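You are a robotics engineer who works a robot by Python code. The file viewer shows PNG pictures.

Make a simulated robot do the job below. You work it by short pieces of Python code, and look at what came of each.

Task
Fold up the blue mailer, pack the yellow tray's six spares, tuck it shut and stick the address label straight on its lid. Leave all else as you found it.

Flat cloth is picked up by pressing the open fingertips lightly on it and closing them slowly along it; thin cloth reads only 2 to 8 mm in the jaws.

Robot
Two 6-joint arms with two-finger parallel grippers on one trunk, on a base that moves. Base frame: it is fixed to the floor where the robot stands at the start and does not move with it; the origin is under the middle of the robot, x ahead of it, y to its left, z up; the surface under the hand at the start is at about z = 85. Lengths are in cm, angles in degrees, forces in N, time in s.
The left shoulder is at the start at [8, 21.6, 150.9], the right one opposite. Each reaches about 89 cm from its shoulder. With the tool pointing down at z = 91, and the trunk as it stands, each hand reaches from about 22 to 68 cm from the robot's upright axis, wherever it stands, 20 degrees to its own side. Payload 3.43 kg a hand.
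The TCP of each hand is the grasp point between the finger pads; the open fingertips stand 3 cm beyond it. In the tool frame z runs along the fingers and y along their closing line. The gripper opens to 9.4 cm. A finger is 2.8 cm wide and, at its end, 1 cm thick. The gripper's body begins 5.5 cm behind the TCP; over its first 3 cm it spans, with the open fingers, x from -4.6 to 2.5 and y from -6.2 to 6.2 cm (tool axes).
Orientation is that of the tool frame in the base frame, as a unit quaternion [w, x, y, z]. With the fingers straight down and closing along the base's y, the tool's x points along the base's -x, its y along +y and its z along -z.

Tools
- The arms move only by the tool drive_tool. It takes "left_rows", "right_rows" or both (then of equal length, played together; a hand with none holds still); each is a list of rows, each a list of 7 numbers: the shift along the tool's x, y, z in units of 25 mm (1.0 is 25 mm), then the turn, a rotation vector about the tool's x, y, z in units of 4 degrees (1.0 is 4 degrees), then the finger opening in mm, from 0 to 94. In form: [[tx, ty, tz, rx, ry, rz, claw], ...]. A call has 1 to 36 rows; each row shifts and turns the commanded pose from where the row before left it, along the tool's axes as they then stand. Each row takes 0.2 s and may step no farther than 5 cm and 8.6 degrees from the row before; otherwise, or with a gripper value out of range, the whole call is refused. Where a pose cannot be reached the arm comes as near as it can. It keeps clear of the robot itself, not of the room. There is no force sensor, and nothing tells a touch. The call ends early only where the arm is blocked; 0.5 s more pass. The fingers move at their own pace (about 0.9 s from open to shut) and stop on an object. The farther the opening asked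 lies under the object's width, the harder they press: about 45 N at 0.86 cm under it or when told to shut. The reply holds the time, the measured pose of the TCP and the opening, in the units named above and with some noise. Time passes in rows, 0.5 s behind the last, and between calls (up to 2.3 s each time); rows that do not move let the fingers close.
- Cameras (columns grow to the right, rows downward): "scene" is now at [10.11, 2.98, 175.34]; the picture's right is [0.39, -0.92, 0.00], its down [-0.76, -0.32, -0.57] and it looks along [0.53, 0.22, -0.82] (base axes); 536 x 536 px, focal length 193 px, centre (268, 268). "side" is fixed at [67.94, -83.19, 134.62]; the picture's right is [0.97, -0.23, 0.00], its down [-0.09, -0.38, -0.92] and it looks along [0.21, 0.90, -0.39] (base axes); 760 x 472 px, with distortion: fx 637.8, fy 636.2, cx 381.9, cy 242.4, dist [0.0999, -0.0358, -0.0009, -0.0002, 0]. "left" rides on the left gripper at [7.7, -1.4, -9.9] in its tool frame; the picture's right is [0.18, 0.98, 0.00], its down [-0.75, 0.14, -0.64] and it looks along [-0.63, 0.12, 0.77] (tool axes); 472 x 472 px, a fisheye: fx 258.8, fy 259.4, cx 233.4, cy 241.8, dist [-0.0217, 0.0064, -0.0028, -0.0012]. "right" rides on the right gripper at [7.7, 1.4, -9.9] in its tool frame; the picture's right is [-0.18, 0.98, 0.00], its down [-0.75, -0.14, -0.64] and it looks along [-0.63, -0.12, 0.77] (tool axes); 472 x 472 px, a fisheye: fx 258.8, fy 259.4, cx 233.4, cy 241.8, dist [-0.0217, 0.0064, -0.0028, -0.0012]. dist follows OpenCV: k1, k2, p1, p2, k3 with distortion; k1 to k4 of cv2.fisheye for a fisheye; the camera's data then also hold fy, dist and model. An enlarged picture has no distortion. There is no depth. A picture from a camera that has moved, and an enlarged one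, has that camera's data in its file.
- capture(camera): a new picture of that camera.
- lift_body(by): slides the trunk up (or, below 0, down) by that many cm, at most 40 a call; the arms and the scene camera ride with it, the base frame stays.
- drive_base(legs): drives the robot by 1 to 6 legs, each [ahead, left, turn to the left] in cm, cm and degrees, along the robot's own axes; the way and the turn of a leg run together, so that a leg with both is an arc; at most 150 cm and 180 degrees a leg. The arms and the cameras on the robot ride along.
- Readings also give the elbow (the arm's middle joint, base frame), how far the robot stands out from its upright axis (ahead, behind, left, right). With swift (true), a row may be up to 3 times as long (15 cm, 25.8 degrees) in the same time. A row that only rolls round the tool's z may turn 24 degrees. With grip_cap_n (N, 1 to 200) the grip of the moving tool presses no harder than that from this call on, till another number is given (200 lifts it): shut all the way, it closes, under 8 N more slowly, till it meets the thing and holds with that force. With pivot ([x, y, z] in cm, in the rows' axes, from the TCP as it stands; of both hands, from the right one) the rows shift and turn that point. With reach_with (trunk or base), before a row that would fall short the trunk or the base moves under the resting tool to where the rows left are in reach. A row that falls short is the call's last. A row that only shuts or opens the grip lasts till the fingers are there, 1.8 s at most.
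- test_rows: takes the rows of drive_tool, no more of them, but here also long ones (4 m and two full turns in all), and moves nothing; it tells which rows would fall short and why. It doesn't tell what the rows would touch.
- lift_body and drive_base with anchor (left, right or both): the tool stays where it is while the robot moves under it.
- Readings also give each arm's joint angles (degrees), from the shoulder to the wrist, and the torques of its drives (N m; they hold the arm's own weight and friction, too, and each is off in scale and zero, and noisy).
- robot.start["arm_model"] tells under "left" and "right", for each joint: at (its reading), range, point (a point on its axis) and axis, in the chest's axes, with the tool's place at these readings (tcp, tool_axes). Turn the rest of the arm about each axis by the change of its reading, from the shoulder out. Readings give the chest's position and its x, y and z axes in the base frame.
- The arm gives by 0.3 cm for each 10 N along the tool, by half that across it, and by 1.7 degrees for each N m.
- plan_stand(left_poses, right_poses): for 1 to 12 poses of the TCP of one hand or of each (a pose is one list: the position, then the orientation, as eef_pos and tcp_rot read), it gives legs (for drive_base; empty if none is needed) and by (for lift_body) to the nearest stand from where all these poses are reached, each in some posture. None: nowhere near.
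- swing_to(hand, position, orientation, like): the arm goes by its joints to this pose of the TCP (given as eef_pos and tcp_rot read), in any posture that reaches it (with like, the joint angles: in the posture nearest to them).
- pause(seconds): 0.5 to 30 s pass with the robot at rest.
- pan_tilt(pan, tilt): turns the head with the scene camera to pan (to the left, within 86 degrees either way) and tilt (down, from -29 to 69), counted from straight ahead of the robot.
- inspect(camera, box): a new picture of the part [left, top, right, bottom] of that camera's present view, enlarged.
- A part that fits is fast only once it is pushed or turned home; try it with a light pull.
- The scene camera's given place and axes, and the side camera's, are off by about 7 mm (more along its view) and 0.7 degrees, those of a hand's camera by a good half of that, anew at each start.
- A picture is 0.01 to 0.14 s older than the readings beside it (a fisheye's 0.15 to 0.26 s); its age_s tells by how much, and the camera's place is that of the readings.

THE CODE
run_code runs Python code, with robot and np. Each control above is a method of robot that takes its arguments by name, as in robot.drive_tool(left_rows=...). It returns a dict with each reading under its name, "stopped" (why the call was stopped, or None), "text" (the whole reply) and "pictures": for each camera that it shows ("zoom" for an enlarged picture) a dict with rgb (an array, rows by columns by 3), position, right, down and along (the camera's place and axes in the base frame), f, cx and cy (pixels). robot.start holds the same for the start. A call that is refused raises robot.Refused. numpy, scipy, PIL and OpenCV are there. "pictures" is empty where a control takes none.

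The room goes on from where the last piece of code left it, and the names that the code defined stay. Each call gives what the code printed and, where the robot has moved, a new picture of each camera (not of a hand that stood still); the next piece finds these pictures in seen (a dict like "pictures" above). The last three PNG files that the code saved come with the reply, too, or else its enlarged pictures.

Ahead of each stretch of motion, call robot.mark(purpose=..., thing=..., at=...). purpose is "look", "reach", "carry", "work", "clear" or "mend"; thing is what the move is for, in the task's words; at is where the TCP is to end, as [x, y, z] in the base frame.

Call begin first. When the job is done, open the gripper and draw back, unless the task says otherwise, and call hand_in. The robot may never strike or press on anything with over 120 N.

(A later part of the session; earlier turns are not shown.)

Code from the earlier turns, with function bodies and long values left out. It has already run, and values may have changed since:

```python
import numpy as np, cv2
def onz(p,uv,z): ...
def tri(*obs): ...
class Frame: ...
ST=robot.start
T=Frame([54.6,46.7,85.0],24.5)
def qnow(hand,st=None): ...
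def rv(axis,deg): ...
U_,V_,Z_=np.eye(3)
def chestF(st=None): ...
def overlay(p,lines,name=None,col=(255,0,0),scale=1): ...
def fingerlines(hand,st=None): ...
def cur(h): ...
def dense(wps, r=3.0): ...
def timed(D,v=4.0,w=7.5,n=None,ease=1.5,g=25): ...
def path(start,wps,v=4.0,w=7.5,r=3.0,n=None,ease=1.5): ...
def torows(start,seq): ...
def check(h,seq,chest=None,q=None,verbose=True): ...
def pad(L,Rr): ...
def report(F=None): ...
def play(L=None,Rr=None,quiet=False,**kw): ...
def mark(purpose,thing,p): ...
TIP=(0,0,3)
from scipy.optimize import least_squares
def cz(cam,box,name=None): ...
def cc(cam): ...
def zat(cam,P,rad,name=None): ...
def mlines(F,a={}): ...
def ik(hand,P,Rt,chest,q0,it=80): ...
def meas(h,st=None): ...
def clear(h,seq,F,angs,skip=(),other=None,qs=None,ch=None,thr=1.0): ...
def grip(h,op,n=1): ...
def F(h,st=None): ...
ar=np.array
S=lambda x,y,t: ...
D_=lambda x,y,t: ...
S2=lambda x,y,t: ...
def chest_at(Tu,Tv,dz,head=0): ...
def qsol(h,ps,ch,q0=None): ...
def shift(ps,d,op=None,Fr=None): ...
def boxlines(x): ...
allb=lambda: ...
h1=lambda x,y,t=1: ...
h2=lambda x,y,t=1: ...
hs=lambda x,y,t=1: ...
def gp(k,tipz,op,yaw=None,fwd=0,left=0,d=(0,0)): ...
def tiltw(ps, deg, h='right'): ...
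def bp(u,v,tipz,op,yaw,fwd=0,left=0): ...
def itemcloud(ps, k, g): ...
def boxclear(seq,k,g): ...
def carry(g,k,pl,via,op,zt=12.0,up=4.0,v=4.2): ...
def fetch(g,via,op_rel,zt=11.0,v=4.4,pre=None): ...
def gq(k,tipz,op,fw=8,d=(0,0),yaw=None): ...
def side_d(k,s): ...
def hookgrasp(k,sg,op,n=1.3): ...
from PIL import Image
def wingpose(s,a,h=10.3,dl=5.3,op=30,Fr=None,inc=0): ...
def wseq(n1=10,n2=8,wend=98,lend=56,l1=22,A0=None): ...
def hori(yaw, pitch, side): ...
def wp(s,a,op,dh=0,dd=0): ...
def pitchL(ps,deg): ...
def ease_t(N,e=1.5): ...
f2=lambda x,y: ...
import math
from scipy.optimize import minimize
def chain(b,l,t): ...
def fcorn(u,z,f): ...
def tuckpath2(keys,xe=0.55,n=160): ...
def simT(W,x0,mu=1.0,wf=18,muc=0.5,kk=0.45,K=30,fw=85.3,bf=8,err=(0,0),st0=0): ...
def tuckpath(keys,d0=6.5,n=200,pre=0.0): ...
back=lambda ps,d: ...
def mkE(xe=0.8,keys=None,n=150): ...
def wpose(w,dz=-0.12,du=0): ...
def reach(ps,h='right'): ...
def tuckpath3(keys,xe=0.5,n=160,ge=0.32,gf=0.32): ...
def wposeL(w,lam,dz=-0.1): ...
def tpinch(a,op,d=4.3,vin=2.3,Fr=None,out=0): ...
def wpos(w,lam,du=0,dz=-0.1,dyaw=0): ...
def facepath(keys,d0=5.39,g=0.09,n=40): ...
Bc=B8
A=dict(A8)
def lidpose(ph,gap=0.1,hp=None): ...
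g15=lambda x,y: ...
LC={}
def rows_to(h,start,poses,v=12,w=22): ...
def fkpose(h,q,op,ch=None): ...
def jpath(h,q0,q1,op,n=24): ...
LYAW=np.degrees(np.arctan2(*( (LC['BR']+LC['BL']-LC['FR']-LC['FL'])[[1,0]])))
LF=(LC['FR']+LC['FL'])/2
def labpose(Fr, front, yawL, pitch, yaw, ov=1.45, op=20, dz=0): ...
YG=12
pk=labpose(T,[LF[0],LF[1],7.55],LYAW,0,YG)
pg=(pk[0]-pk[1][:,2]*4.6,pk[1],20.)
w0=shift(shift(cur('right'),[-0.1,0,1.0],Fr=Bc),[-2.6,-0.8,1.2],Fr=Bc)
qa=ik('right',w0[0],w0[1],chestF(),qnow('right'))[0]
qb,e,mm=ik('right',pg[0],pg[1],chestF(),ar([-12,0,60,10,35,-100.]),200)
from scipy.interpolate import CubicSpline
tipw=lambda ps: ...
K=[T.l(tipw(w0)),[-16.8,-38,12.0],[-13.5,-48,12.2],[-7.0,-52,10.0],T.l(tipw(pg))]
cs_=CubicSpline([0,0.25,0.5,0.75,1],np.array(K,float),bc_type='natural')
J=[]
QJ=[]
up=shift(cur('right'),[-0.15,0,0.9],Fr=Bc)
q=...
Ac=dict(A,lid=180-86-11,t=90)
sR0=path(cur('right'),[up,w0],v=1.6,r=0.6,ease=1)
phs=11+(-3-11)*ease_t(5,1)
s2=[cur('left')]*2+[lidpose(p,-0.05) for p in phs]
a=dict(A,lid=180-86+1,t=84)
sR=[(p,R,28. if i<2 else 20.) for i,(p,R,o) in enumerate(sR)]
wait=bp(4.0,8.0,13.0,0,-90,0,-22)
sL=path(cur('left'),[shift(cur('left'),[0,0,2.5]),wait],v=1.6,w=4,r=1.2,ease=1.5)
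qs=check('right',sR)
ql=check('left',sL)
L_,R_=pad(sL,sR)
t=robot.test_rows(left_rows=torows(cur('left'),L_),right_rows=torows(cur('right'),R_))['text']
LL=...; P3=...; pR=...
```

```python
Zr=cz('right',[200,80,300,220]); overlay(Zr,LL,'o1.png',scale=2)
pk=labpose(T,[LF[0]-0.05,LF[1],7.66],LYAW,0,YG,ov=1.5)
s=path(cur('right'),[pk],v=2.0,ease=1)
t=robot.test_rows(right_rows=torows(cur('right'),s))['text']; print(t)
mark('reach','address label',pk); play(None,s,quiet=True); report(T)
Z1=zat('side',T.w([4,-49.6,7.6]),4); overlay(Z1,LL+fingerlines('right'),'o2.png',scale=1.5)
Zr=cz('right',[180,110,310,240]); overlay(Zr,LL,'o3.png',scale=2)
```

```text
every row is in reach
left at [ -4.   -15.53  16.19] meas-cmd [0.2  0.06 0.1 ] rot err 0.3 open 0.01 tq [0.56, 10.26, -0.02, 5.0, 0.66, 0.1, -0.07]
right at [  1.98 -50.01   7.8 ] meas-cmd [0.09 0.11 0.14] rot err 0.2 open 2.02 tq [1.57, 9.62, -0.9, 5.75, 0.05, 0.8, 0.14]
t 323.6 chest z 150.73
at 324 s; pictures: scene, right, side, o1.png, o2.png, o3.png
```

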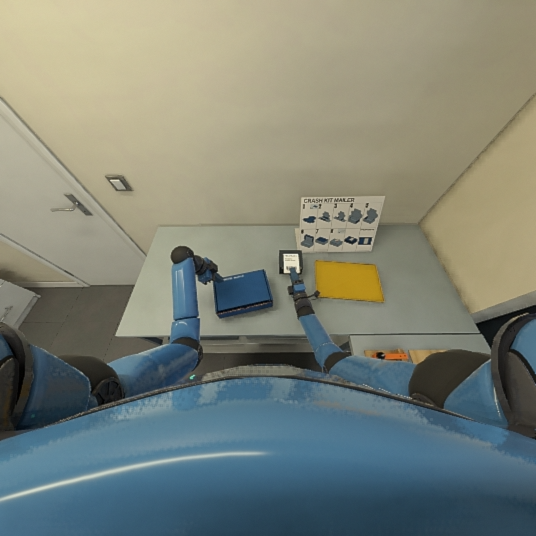

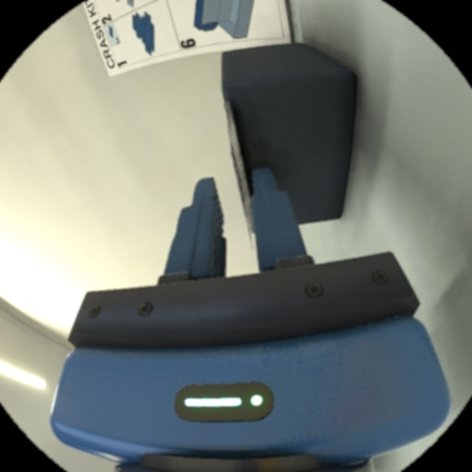

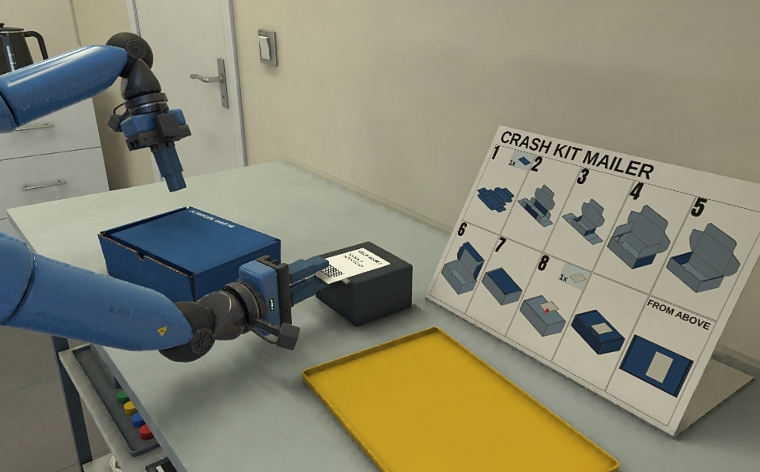

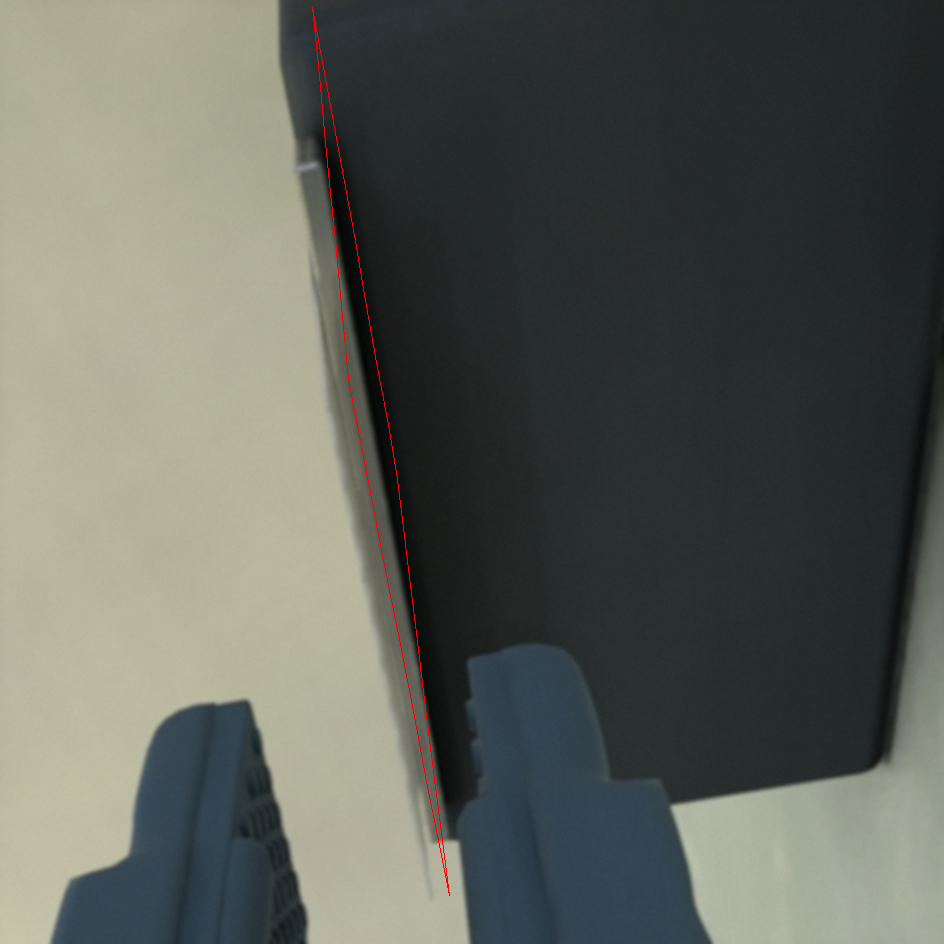

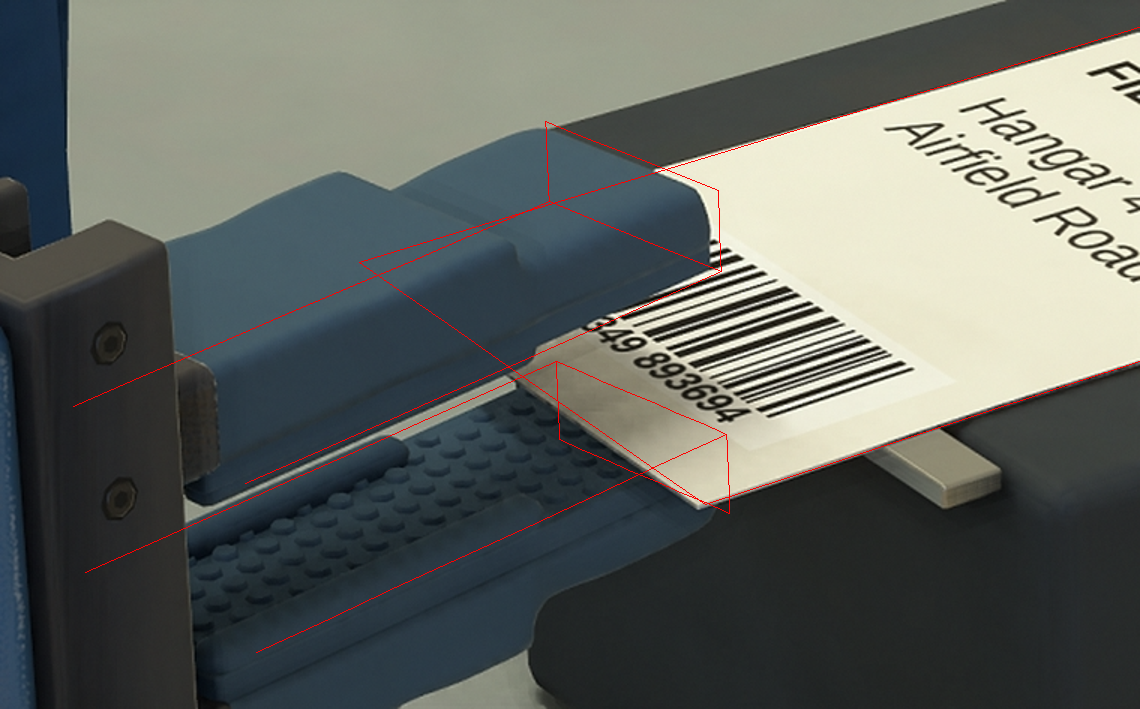

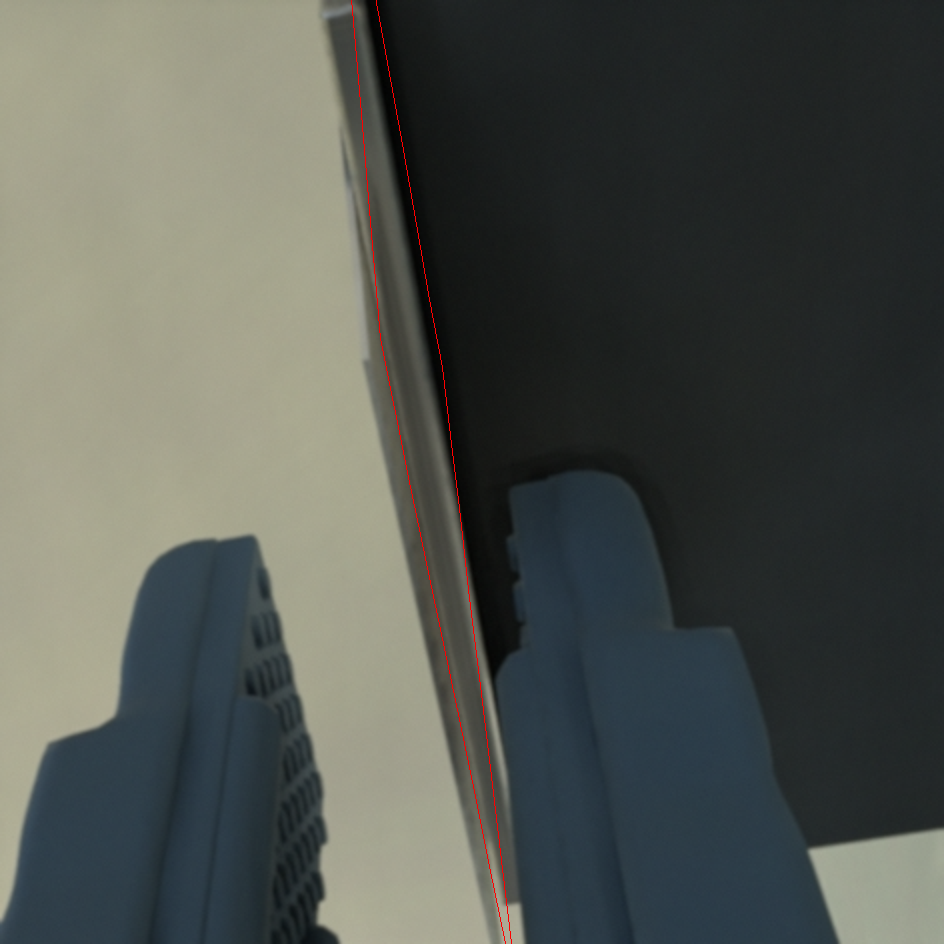

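```python
play(None,grip('right',0),quiet=True); print(ST['right_opening'],F('right'))
GL=meas('right')
c=cur('right'); lift=shift(c,[-1.2,0,2.6])
mark('carry','address label',lift); play(None,path(c,[lift],v=1.0,ease=1),quiet=True); report(T); print(F('right'))
Z1=zat('side',T.w([8,-49.6,9]),7,'z1.png'); Zr=cz('right',[170,60,330,250],'z2.png'); Zs=zat('scene',T.w([8,-49.6,9]),10,'z3.png')
```

```text
0.01 [-0.62  0.12 -0.09]
left at [ -3.97 -15.52  16.18] meas-cmd [0.23 0.07 0.09] rot err 0.3 open 0.01 tq [0.46, 10.04, 0.12, 5.28, 0.59, 0.1, -0.1]
right at [  0.69 -50.13  10.12] meas-cmd [ 0.   -0.   -0.14] rot err 0.0 open 0.0 tq [1.58, 9.24, -0.8, 5.75, 0.05, 0.99, 0.13]
t 325.8 chest z 150.73
[-0.84 -0.12 -0.02]
at 326 s; pictures: scene, right, side, z1.png, z2.png, z3.png
```

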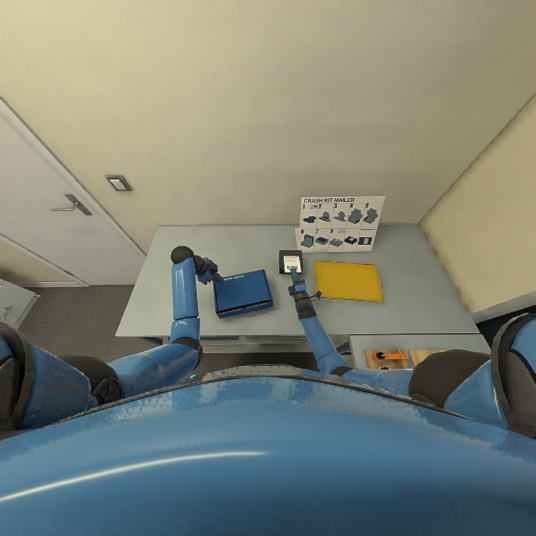

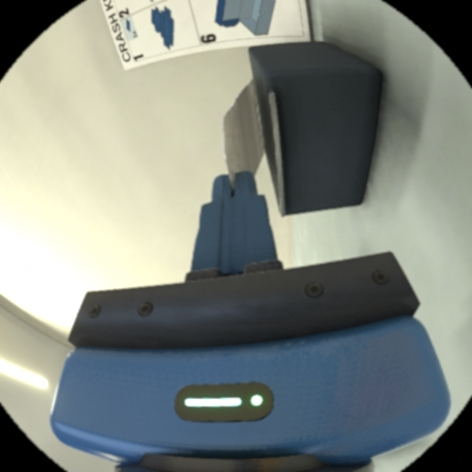

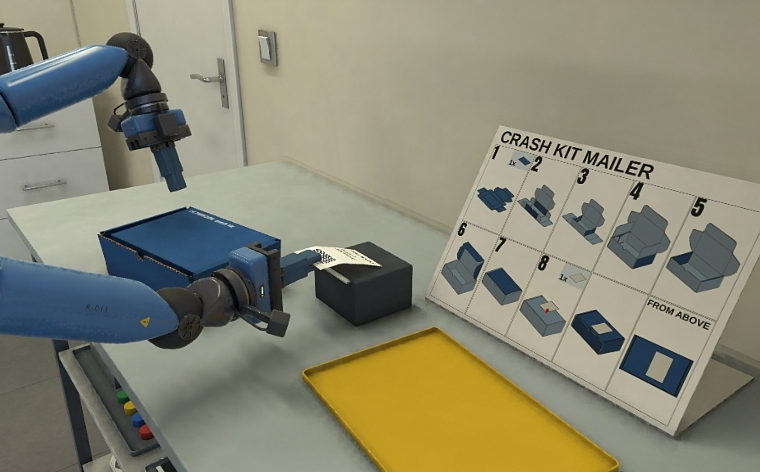

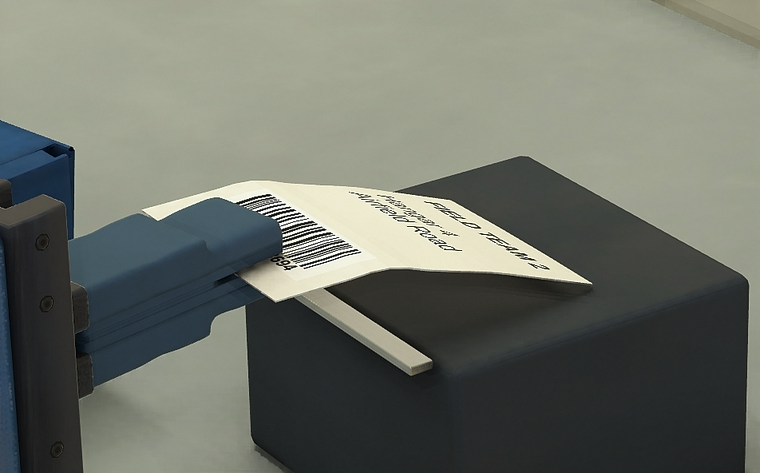

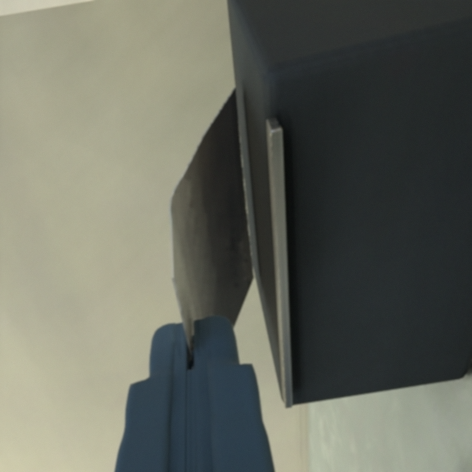

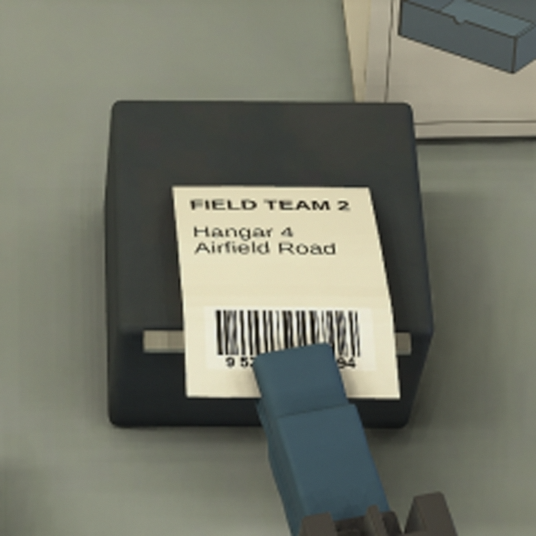

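```python
c=cur('right'); mid=labpose(T,[-1.0,-45.5,15.6],2.0,0,YG,ov=1.5,op=0)
s=path(c,[shift(c,[-1.2,0,3.6]),mid],v=2.0,r=2,ease=1.5)
t=robot.test_rows(right_rows=torows(cur('right'),s))['text']; print(t,len(s))
mark('carry','address label',Bc.w([-6,0,10])); play(None,s,quiet=True); report(T)
Z1=zat('side',T.w([4,-45.5,13.5]),6.5,'z1.png'); Zr=cz('right',[180,70,330,220],'z2.png'); Zs=zat('scene',T.w([4,-45.5,14]),8); Image.fromarray(Zs['rgb']).resize((1072,1072),Image.BICUBIC).save('z3.png')
```

```text
every row is in reach 6
left at [ -4.   -15.52  16.19] meas-cmd [0.2  0.07 0.1 ] rot err 0.3 open 0.01 tq [0.27, 9.76, -0.19, 5.51, 0.6, 0.12, -0.04]
right at [ -2.43 -46.06  15.71] meas-cmd [-0.02  0.11  0.11] rot err 0.1 open 0.0 tq [2.03, 6.69, -0.89, 6.49, -0.09, 0.84, 0.14]
t 327.3 chest z 150.73
at 327 s; pictures: scene, right, side, z1.png, z2.png, z3.png
```

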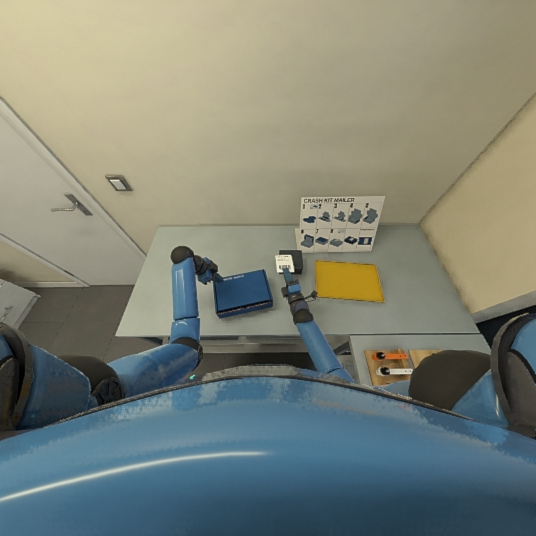

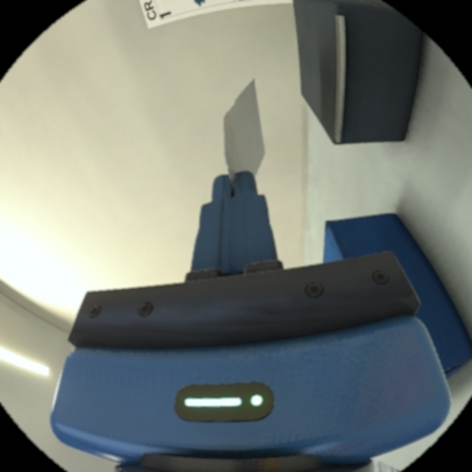

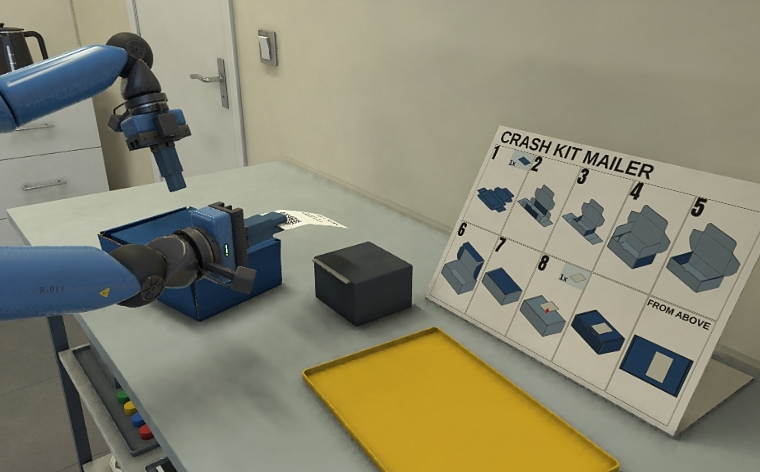

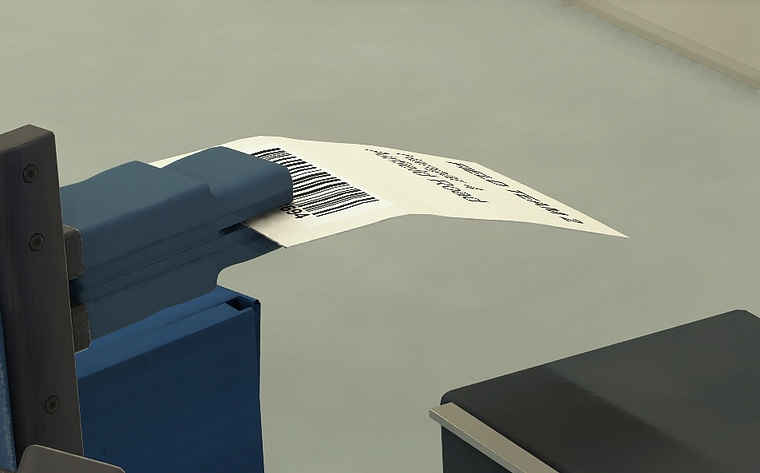

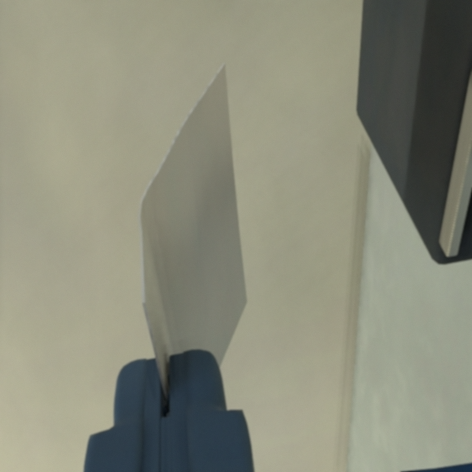

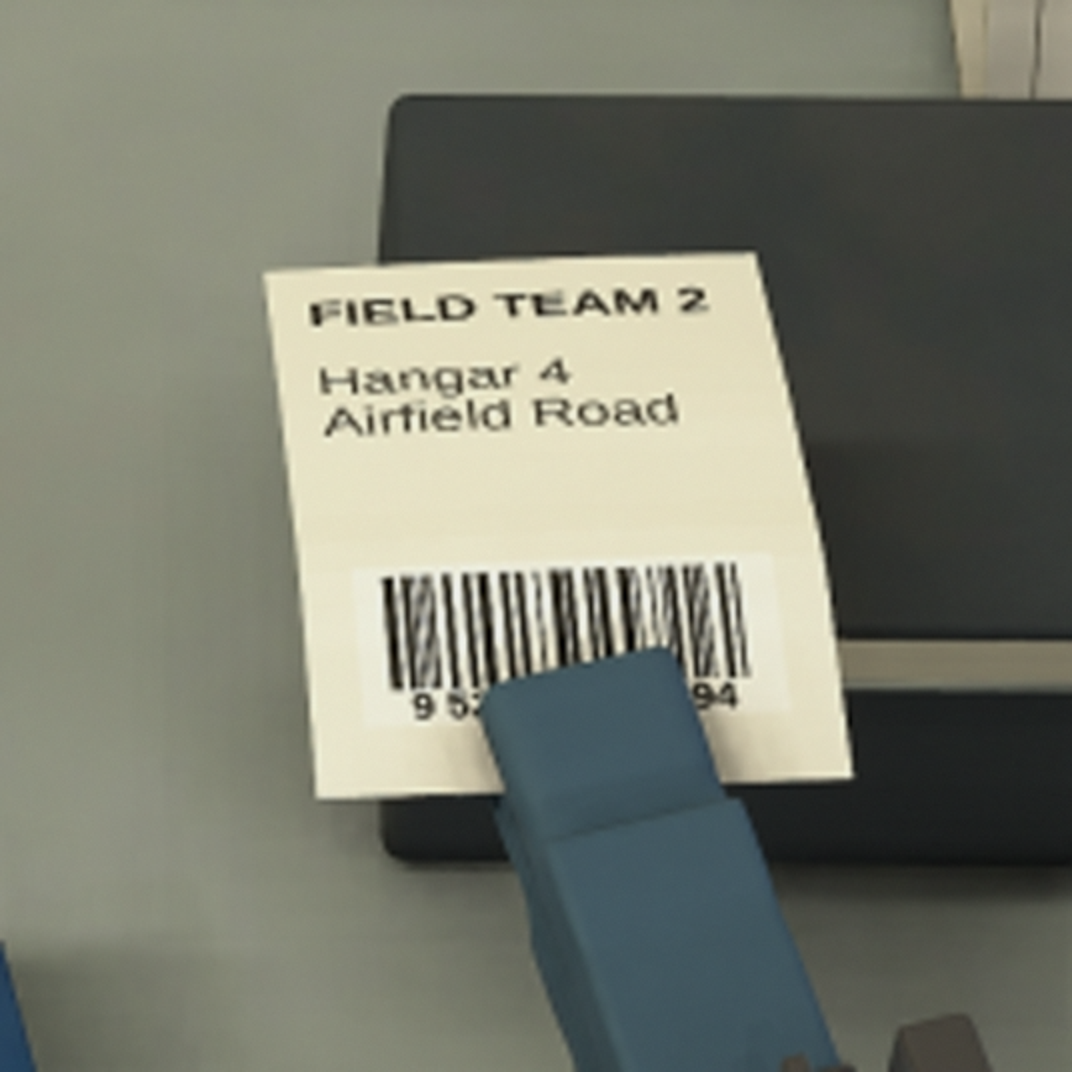

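```python
m=meas('right'); Rl=T.R@rv(Z_,2.0); o=mid[0]+mid[1]@TIP-Rl@ar([1.5,0,0])+(m[0]-mid[0])
ob={'BR':[(Z1,(630,237)),(Zr,(225,64)),(Zs,f2(756,253))],'BL':[(Z1,(478,163)),(Zr,(247,301)),(Zs,f2(264,272))],'FR':[(Z1,(286,247)),(Zr,(143,301)),(Zs,f2(853,777))],
    'j1R':[(Z1,(410,214)),(Zr,(141,207)),(Zs,f2(817,515))],'j1L':[(Z1,(263,136)),(Zs,f2(301,537))]}
LG={}
for k,oo in ob.items():
    X,res=tri(*[(p,np.array(u,float)) for p,u in oo]); LG[k]=Rl.T@(X-o); print(k,LG[k].round(2),res)
for k,uv in (('FL',f2(317,799)),('FR',f2(853,777))): print(k,(Rl.T@(onz(Zs,uv,o[2])-o)).round(2))
for k,uv in (('BL',f2(264,272)),('BR',f2(756,253))): print(k,(Rl.T@(onz(Zs,uv,o[2]+LG['BR'][2])-o)).round(2))
P2=zat('scene',Bc.w([0,0,8]),16); overlay(P2,mlines(Bc,dict(A,lid=95.3,t=84)),'o1.png',scale=2); Image.fromarray(P2['rgb']).resize((1072,1072),Image.BICUBIC).save('f2.png')
```

```text
BR [10.71 -4.   -2.33] [0.15, 0.21, 0.1]
BL [10.75  3.54 -2.36] [0.17, 0.19, 0.03]
FR [-0.21 -4.01  0.14] [0.09, 0.1, 0.06]
j1R [ 3.88 -3.83  0.18] [0.3, 0.22, 0.36]
j1L [3.99 3.54 0.1 ] [0.26, 0.26]
FL [-0.06  3.54  0.  ]
FR [-0.07 -4.07  0.  ]
BL [10.75  3.51 -2.33]
BR [10.73 -4.1  -2.33]
at 327 s; pictures: o1.png, f2.png
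```

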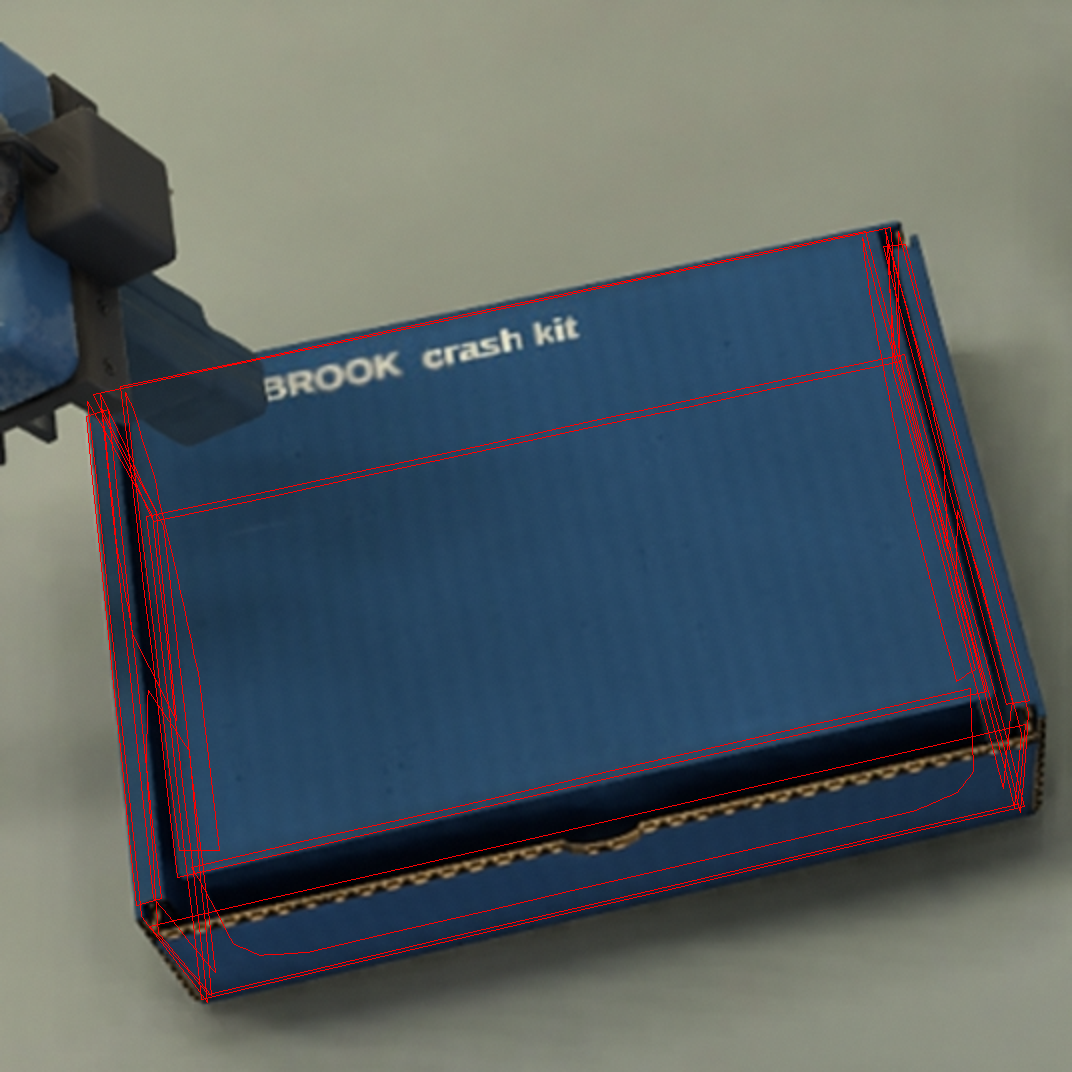

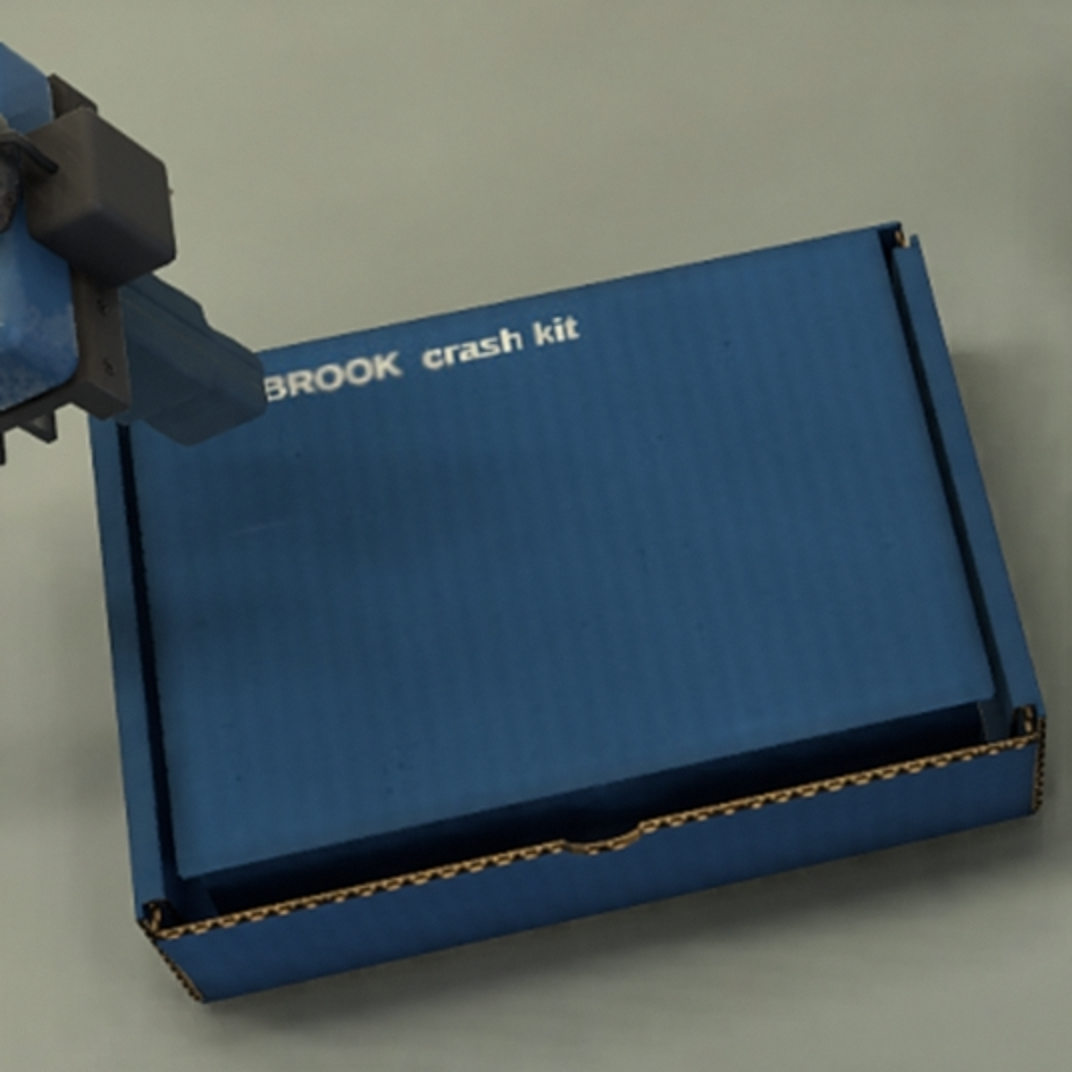

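```python
zb=Bc.o[2]
cBR=Bc.l(onz(P2,f2(877,228),zb+7.8)); cFR=Bc.l(onz(P2,f2(994,697),zb+7.45)); cFL=Bc.l(onz(P2,f2(181,878),zb+7.45)); cL=Bc.l(onz(P2,f2(130,425),zb+7.75)); cB=Bc.l(onz(P2,f2(265,351),zb+7.8))
print(cBR,cFR,cFL,cL,cB)
an=[np.degrees(np.arctan2((cBR-cFR)[1],(cBR-cFR)[0])),np.degrees(np.arctan2((cL-cFL)[1],(cL-cFL)[0])),np.degrees(np.arctan2(-(cFL-cFR)[0],(cFL-cFR)[1])),np.degrees(np.arctan2(-(cB-cBR)[0],(cB-cBR)[1]))]; print(np.round(an,2))
LY=float(np.mean(an)); ctr=(cBR+cFL)/2; print(LY,ctr)
Lf=Frame(Bc.w([ctr[0],ctr[1],0]),Bc.deg+LY)
lidz=lambda u:7.62+u*0.022
def lshape(al,Hn):
    # near edge Hn above the lid, pinch pitched al; returns joint angles and far-edge reach
    r=math.pi/180
    def geo(x): a=np.array([al,al+x[0],al+x[0]+x[1]])*r; return 3.8*np.cos(a).sum(),Hn-3.8*np.cumsum(np.sin(a))
    def E(x):
        _,z=geo(x); return (z[0]+z[1])/2+(z[1]+z[2])/2+0.5*r*(0.47*x[0]**2+0.30*x[1]**2)+200*min(z[2],0)**2+200*min(z[1],0)**2
    x=minimize(E,[10,3],method='Nelder-Mead').x; return x,geo(x)
for Hn in (6,4.6,4,3,2.4,1.85): x,(re,z)=lshape(12,Hn); print(Hn,x.round(1),round(re,2),z.round(2))
AL=12
def placepose(Hn,op=0):
    x,(re,z)=lshape(AL,Hn); un=5.7-re+0.06
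    return labpose(Lf,[un,0.25,lidz(un)+Hn+0.2*0],-0.0+0.1,AL,YG,ov=1.5,op=op)
hovL=placepose(5.5); fin=placepose(1.85)
s=path(cur('right'),[shift(hovL,[-0.5,-9,1.6],Fr=Lf),hovL],v=3.2,w=4,r=4,ease=2)
qs=check('right',s+[fin]); Ac=dict(A,lid=95.3,t=84)
clear('right',s+[fin,(fin[0],fin[1],5.)],Bc,Ac,qs=qs+[qs[-1]],other=([cur('left')],[qnow('left')]),thr=2.0)
t=robot.test_rows(right_rows=torows(cur('right'),s+[fin,(fin[0]-fin[1][:,2]*3.5,fin[1],5.)]))['text']; print(t,len(s))
for ps in s: print(Lf.l(tipw(ps)).round(1),end=' ')
```

```text
[  8.58 -12.05   7.8 ] [ -7.48 -11.84   7.45] [-7.32 11.55  7.45] [ 7.2  11.51  7.75] [8.76 7.21 7.8 ]
[-0.73 -0.18 -0.4  -0.53]
-0.45874773631337196 [ 0.63 -0.25  7.62]
6 [14.3  5.4] 10.36 [5.21 3.53 1.53]
4.6 [14.3  5.4] 10.36 [3.81 2.13 0.13]
4 [11.4  3.1] 10.6 [ 3.21  1.7  -0.  ]
3 [ 5.7 -1.6] 10.99 [ 2.21  1.05 -0.  ]
2.4 [ 2.4 -4.3] 11.14 [ 1.61  0.66 -0.  ]
1.85 [-0.6 -6.7] 11.23 [ 1.06  0.31 -0.  ]
right rows 10 ik err 0.01 margin 1 jump 24 lowest(elbow/wrist/cam) 7.8 q end [ -53.   -5.   74.   74.   29. -154.]
right clearance {'bench': (5.9, 10), 'other hand': (7.7, 8), ('f', 'fin+'): (0.6, 10), ('lid', 'tip+'): (0.2, 10), ('lid', 'fin+'): (0.5, 10), ('lid', 'tip-'): (1.5, 9), ('t', 'tip+'): (1.1, 10), ('t', 'fin+'): (0.6, 10)}
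every row is in reach 9
[  1.1 -20.   15.2] [  0.2 -17.9  15.1] [ -1.  -15.   14.8] [ -2.2 -12.   14.6] [-3.1 -9.  14.2] [-3.4 -5.9 13.8] [-3.3 -2.8 13.2] [-3.2 -0.5 12.8] [-3.1  0.3 12.7]
at 327 s; pictures: scene, side
```

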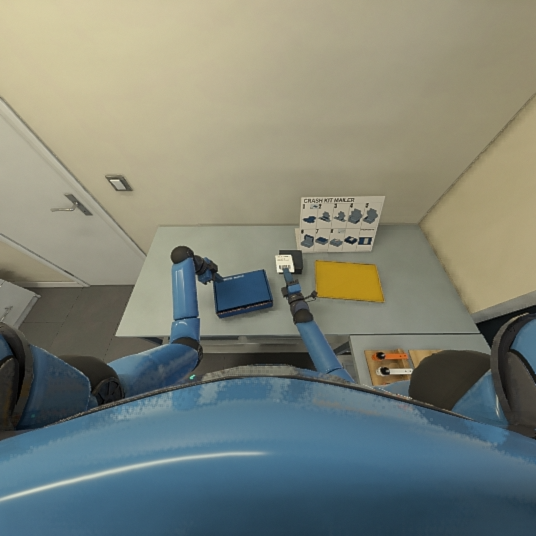

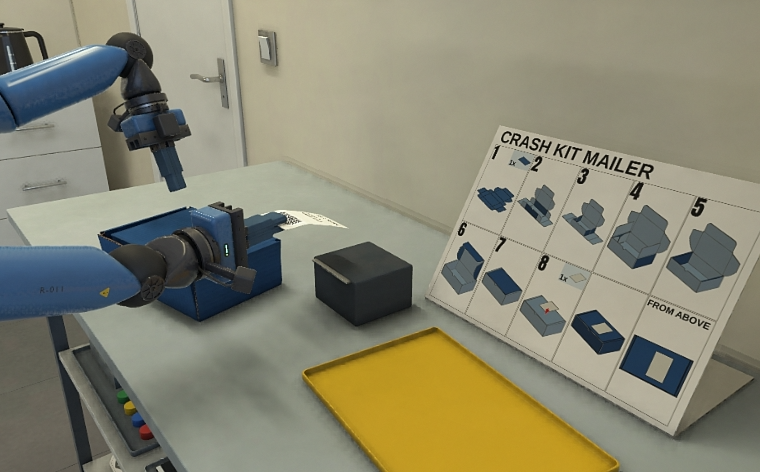

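```python
lvl=labpose(Lf,[-4.6,-5.5,13.2],-1.0,3,YG,ov=1.5,op=0)
s=path(cur('right'),[lvl,hovL],v=3.0,w=4,r=3,ease=2)
qs=check('right',s+[fin]); print(np.round(qs)[:,3:])
def faredge(ps,al):
    Rl=ps[1]@hori(YG,0,-1).T; o=tipw(ps)-Rl@ar([1.5,0,0]); return Lf.l(o+Rl@ar([10.7,0,-2.35])).round(1)
print([faredge(ps,0) for ps in s])
t=robot.test_rows(right_rows=torows(cur('right'),s+[fin,(fin[0]-fin[1][:,2]*3.5,fin[1],5.)]))['text']; print(t,len(s))
mg=min(np.min(172-np.abs(np.array(qs)[:,5])),99)
if 'short' not in t and mg>4:
    mark('carry','address label',fin); play(None,s,quiet=True); print('out of reach' in ST['text']); report(Lf)
    tgt=[Lf.w(ar([[5.7,3.8,7.75],[5.7,-3.8,7.75],[-5.7,-3.8,7.5],[-5.7,3.8,7.5],[5.7,3.8,7.75]]))]
    Zs=zat('scene',Lf.w([0,0,10]),11); overlay(Zs,tgt,'o1.png',scale=2)
    Z1=zat('side',Lf.w([0,0,10]),7); overlay(Z1,tgt,'o2.png',scale=1.5)
    pL=zat('left',Lf.w([0,2,9]),10); overlay(pL,tgt,'o3.png',scale=2)
```

```text
right rows 11 ik err 0.01 margin 4 jump 15 lowest(elbow/wrist/cam) 7.8 q end [ -53.   -5.   74.   74.   29. -154.]
[[  10.   19. -100.]
 [  17.   20. -106.]
 [  25.   21. -114.]
 [  33.   22. -121.]
 [  40.   23. -127.]
 [  47.   25. -133.]
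 [  58.   26. -142.]
 [  73.   26. -156.]
 [  84.   26. -165.]
 [  87.   27. -168.]
 [  74.   29. -154.]]
[array([ 10.2, -21.7,  12.8]), array([  9.7, -19.5,  12.5]), array([  8.9, -16.6,  12. ]), array([  8.1, -13.6,  11.5]), array([  7.3, -10.7,  11.1]), array([ 6.5, -7.7, 10.6]), array([ 6. , -4.8, 10. ]), array([ 5.6, -2.1,  9.2]), array([ 5.5, -0.3,  8.7]), array([5.4, 0.3, 8.5])]
every row is in reach 10
at 327 s; pictures: scene, side
```

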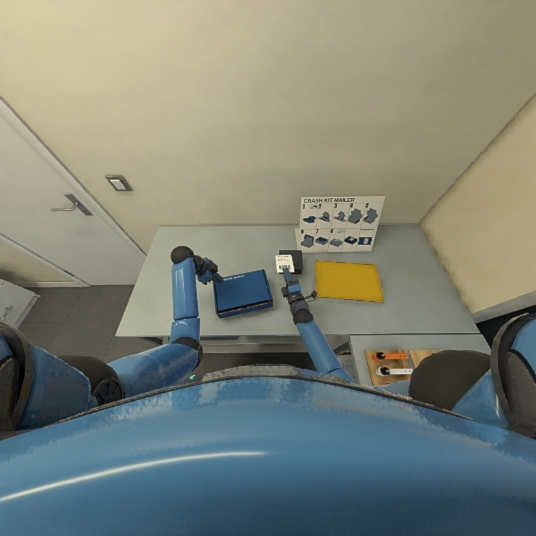

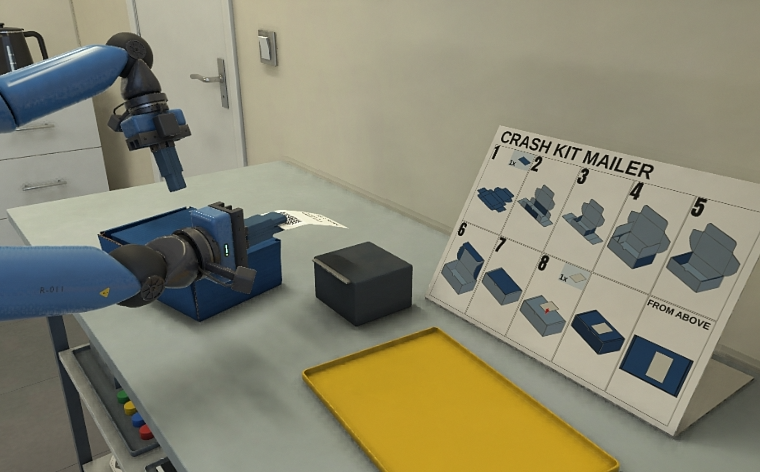

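```python
def placepose(Hn,al,op=0,dv=0.25,dy=0.1,du=0):
    x,(re,z)=lshape(al,Hn); un=5.7-re+0.06+du
    return labpose(Lf,[un,dv,lidz(un)+Hn],dy,al,YG,ov=1.5,op=op)
hovL=placepose(4.4,4); fin=placepose(2.0,11)
s=path(cur('right'),[labpose(Lf,[-4.4,-7,13.2],-1.5,2,YG,ov=1.5,op=0),hovL],v=3.0,w=4,r=3,ease=2)
qs=check('right',s+[fin]); print(np.round(qs)[:,5]); print([faredge(ps,0)[2] for ps in s])
t=robot.test_rows(right_rows=torows(cur('right'),s+[fin,(fin[0]-fin[1][:,2]*3.5,fin[1],5.)]))['text']; print(t,len(s))
if 'short' not in t:
    mark('carry','address label',fin); play(None,s,quiet=True); print('out of reach' in ST['text']); report(Lf)
    tgt=[Lf.w(ar([[5.7,3.8,7.75],[5.7,-3.8,7.75],[-5.7,-3.8,7.5],[-5.7,3.8,7.5],[5.7,3.8,7.75]]))]
    Zs=zat('scene',Lf.w([0,0,10]),11); overlay(Zs,tgt,'o1.png',scale=2)
    Z1=zat('side',Lf.w([0,0,10]),7); overlay(Z1,tgt,'o2.png',scale=1.5)
    pL=zat('left',Lf.w([0,2,9]),10); overlay(pL,tgt,'o3.png',scale=2)
```

```text
right rows 11 ik err 0.01 margin 21 jump 12 lowest(elbow/wrist/cam) 7.8 q end [ -53.   -5.   73.   72.   30. -151.]
[ -99. -105. -112. -118. -124. -129. -134. -139. -142. -143. -151.]
[np.float64(12.8), np.float64(12.5), np.float64(12.0), np.float64(11.5), np.float64(11.1), np.float64(10.6), np.float64(10.0), np.float64(9.4), np.float64(9.0), np.float64(8.8)]
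every row is in reach 10
False
left at [ 3.53  9.43 15.87] meas-cmd [0.23 0.03 0.09] rot err 0.3 open 0.01 tq [0.33, 10.39, -0.33, 5.34, 0.59, 0.06, -0.14]
right at [-6.47 -0.26 11.92] meas-cmd [ 0.02  0.12 -0.09] rot err 0.2 open 0.0 tq [1.61, 7.68, -0.78, 6.49, -0.54, 0.4, 0.15]
t 330.1 chest z 150.73
at 330 s; pictures: scene, right, side, o1.png, o2.png, o3.png
```

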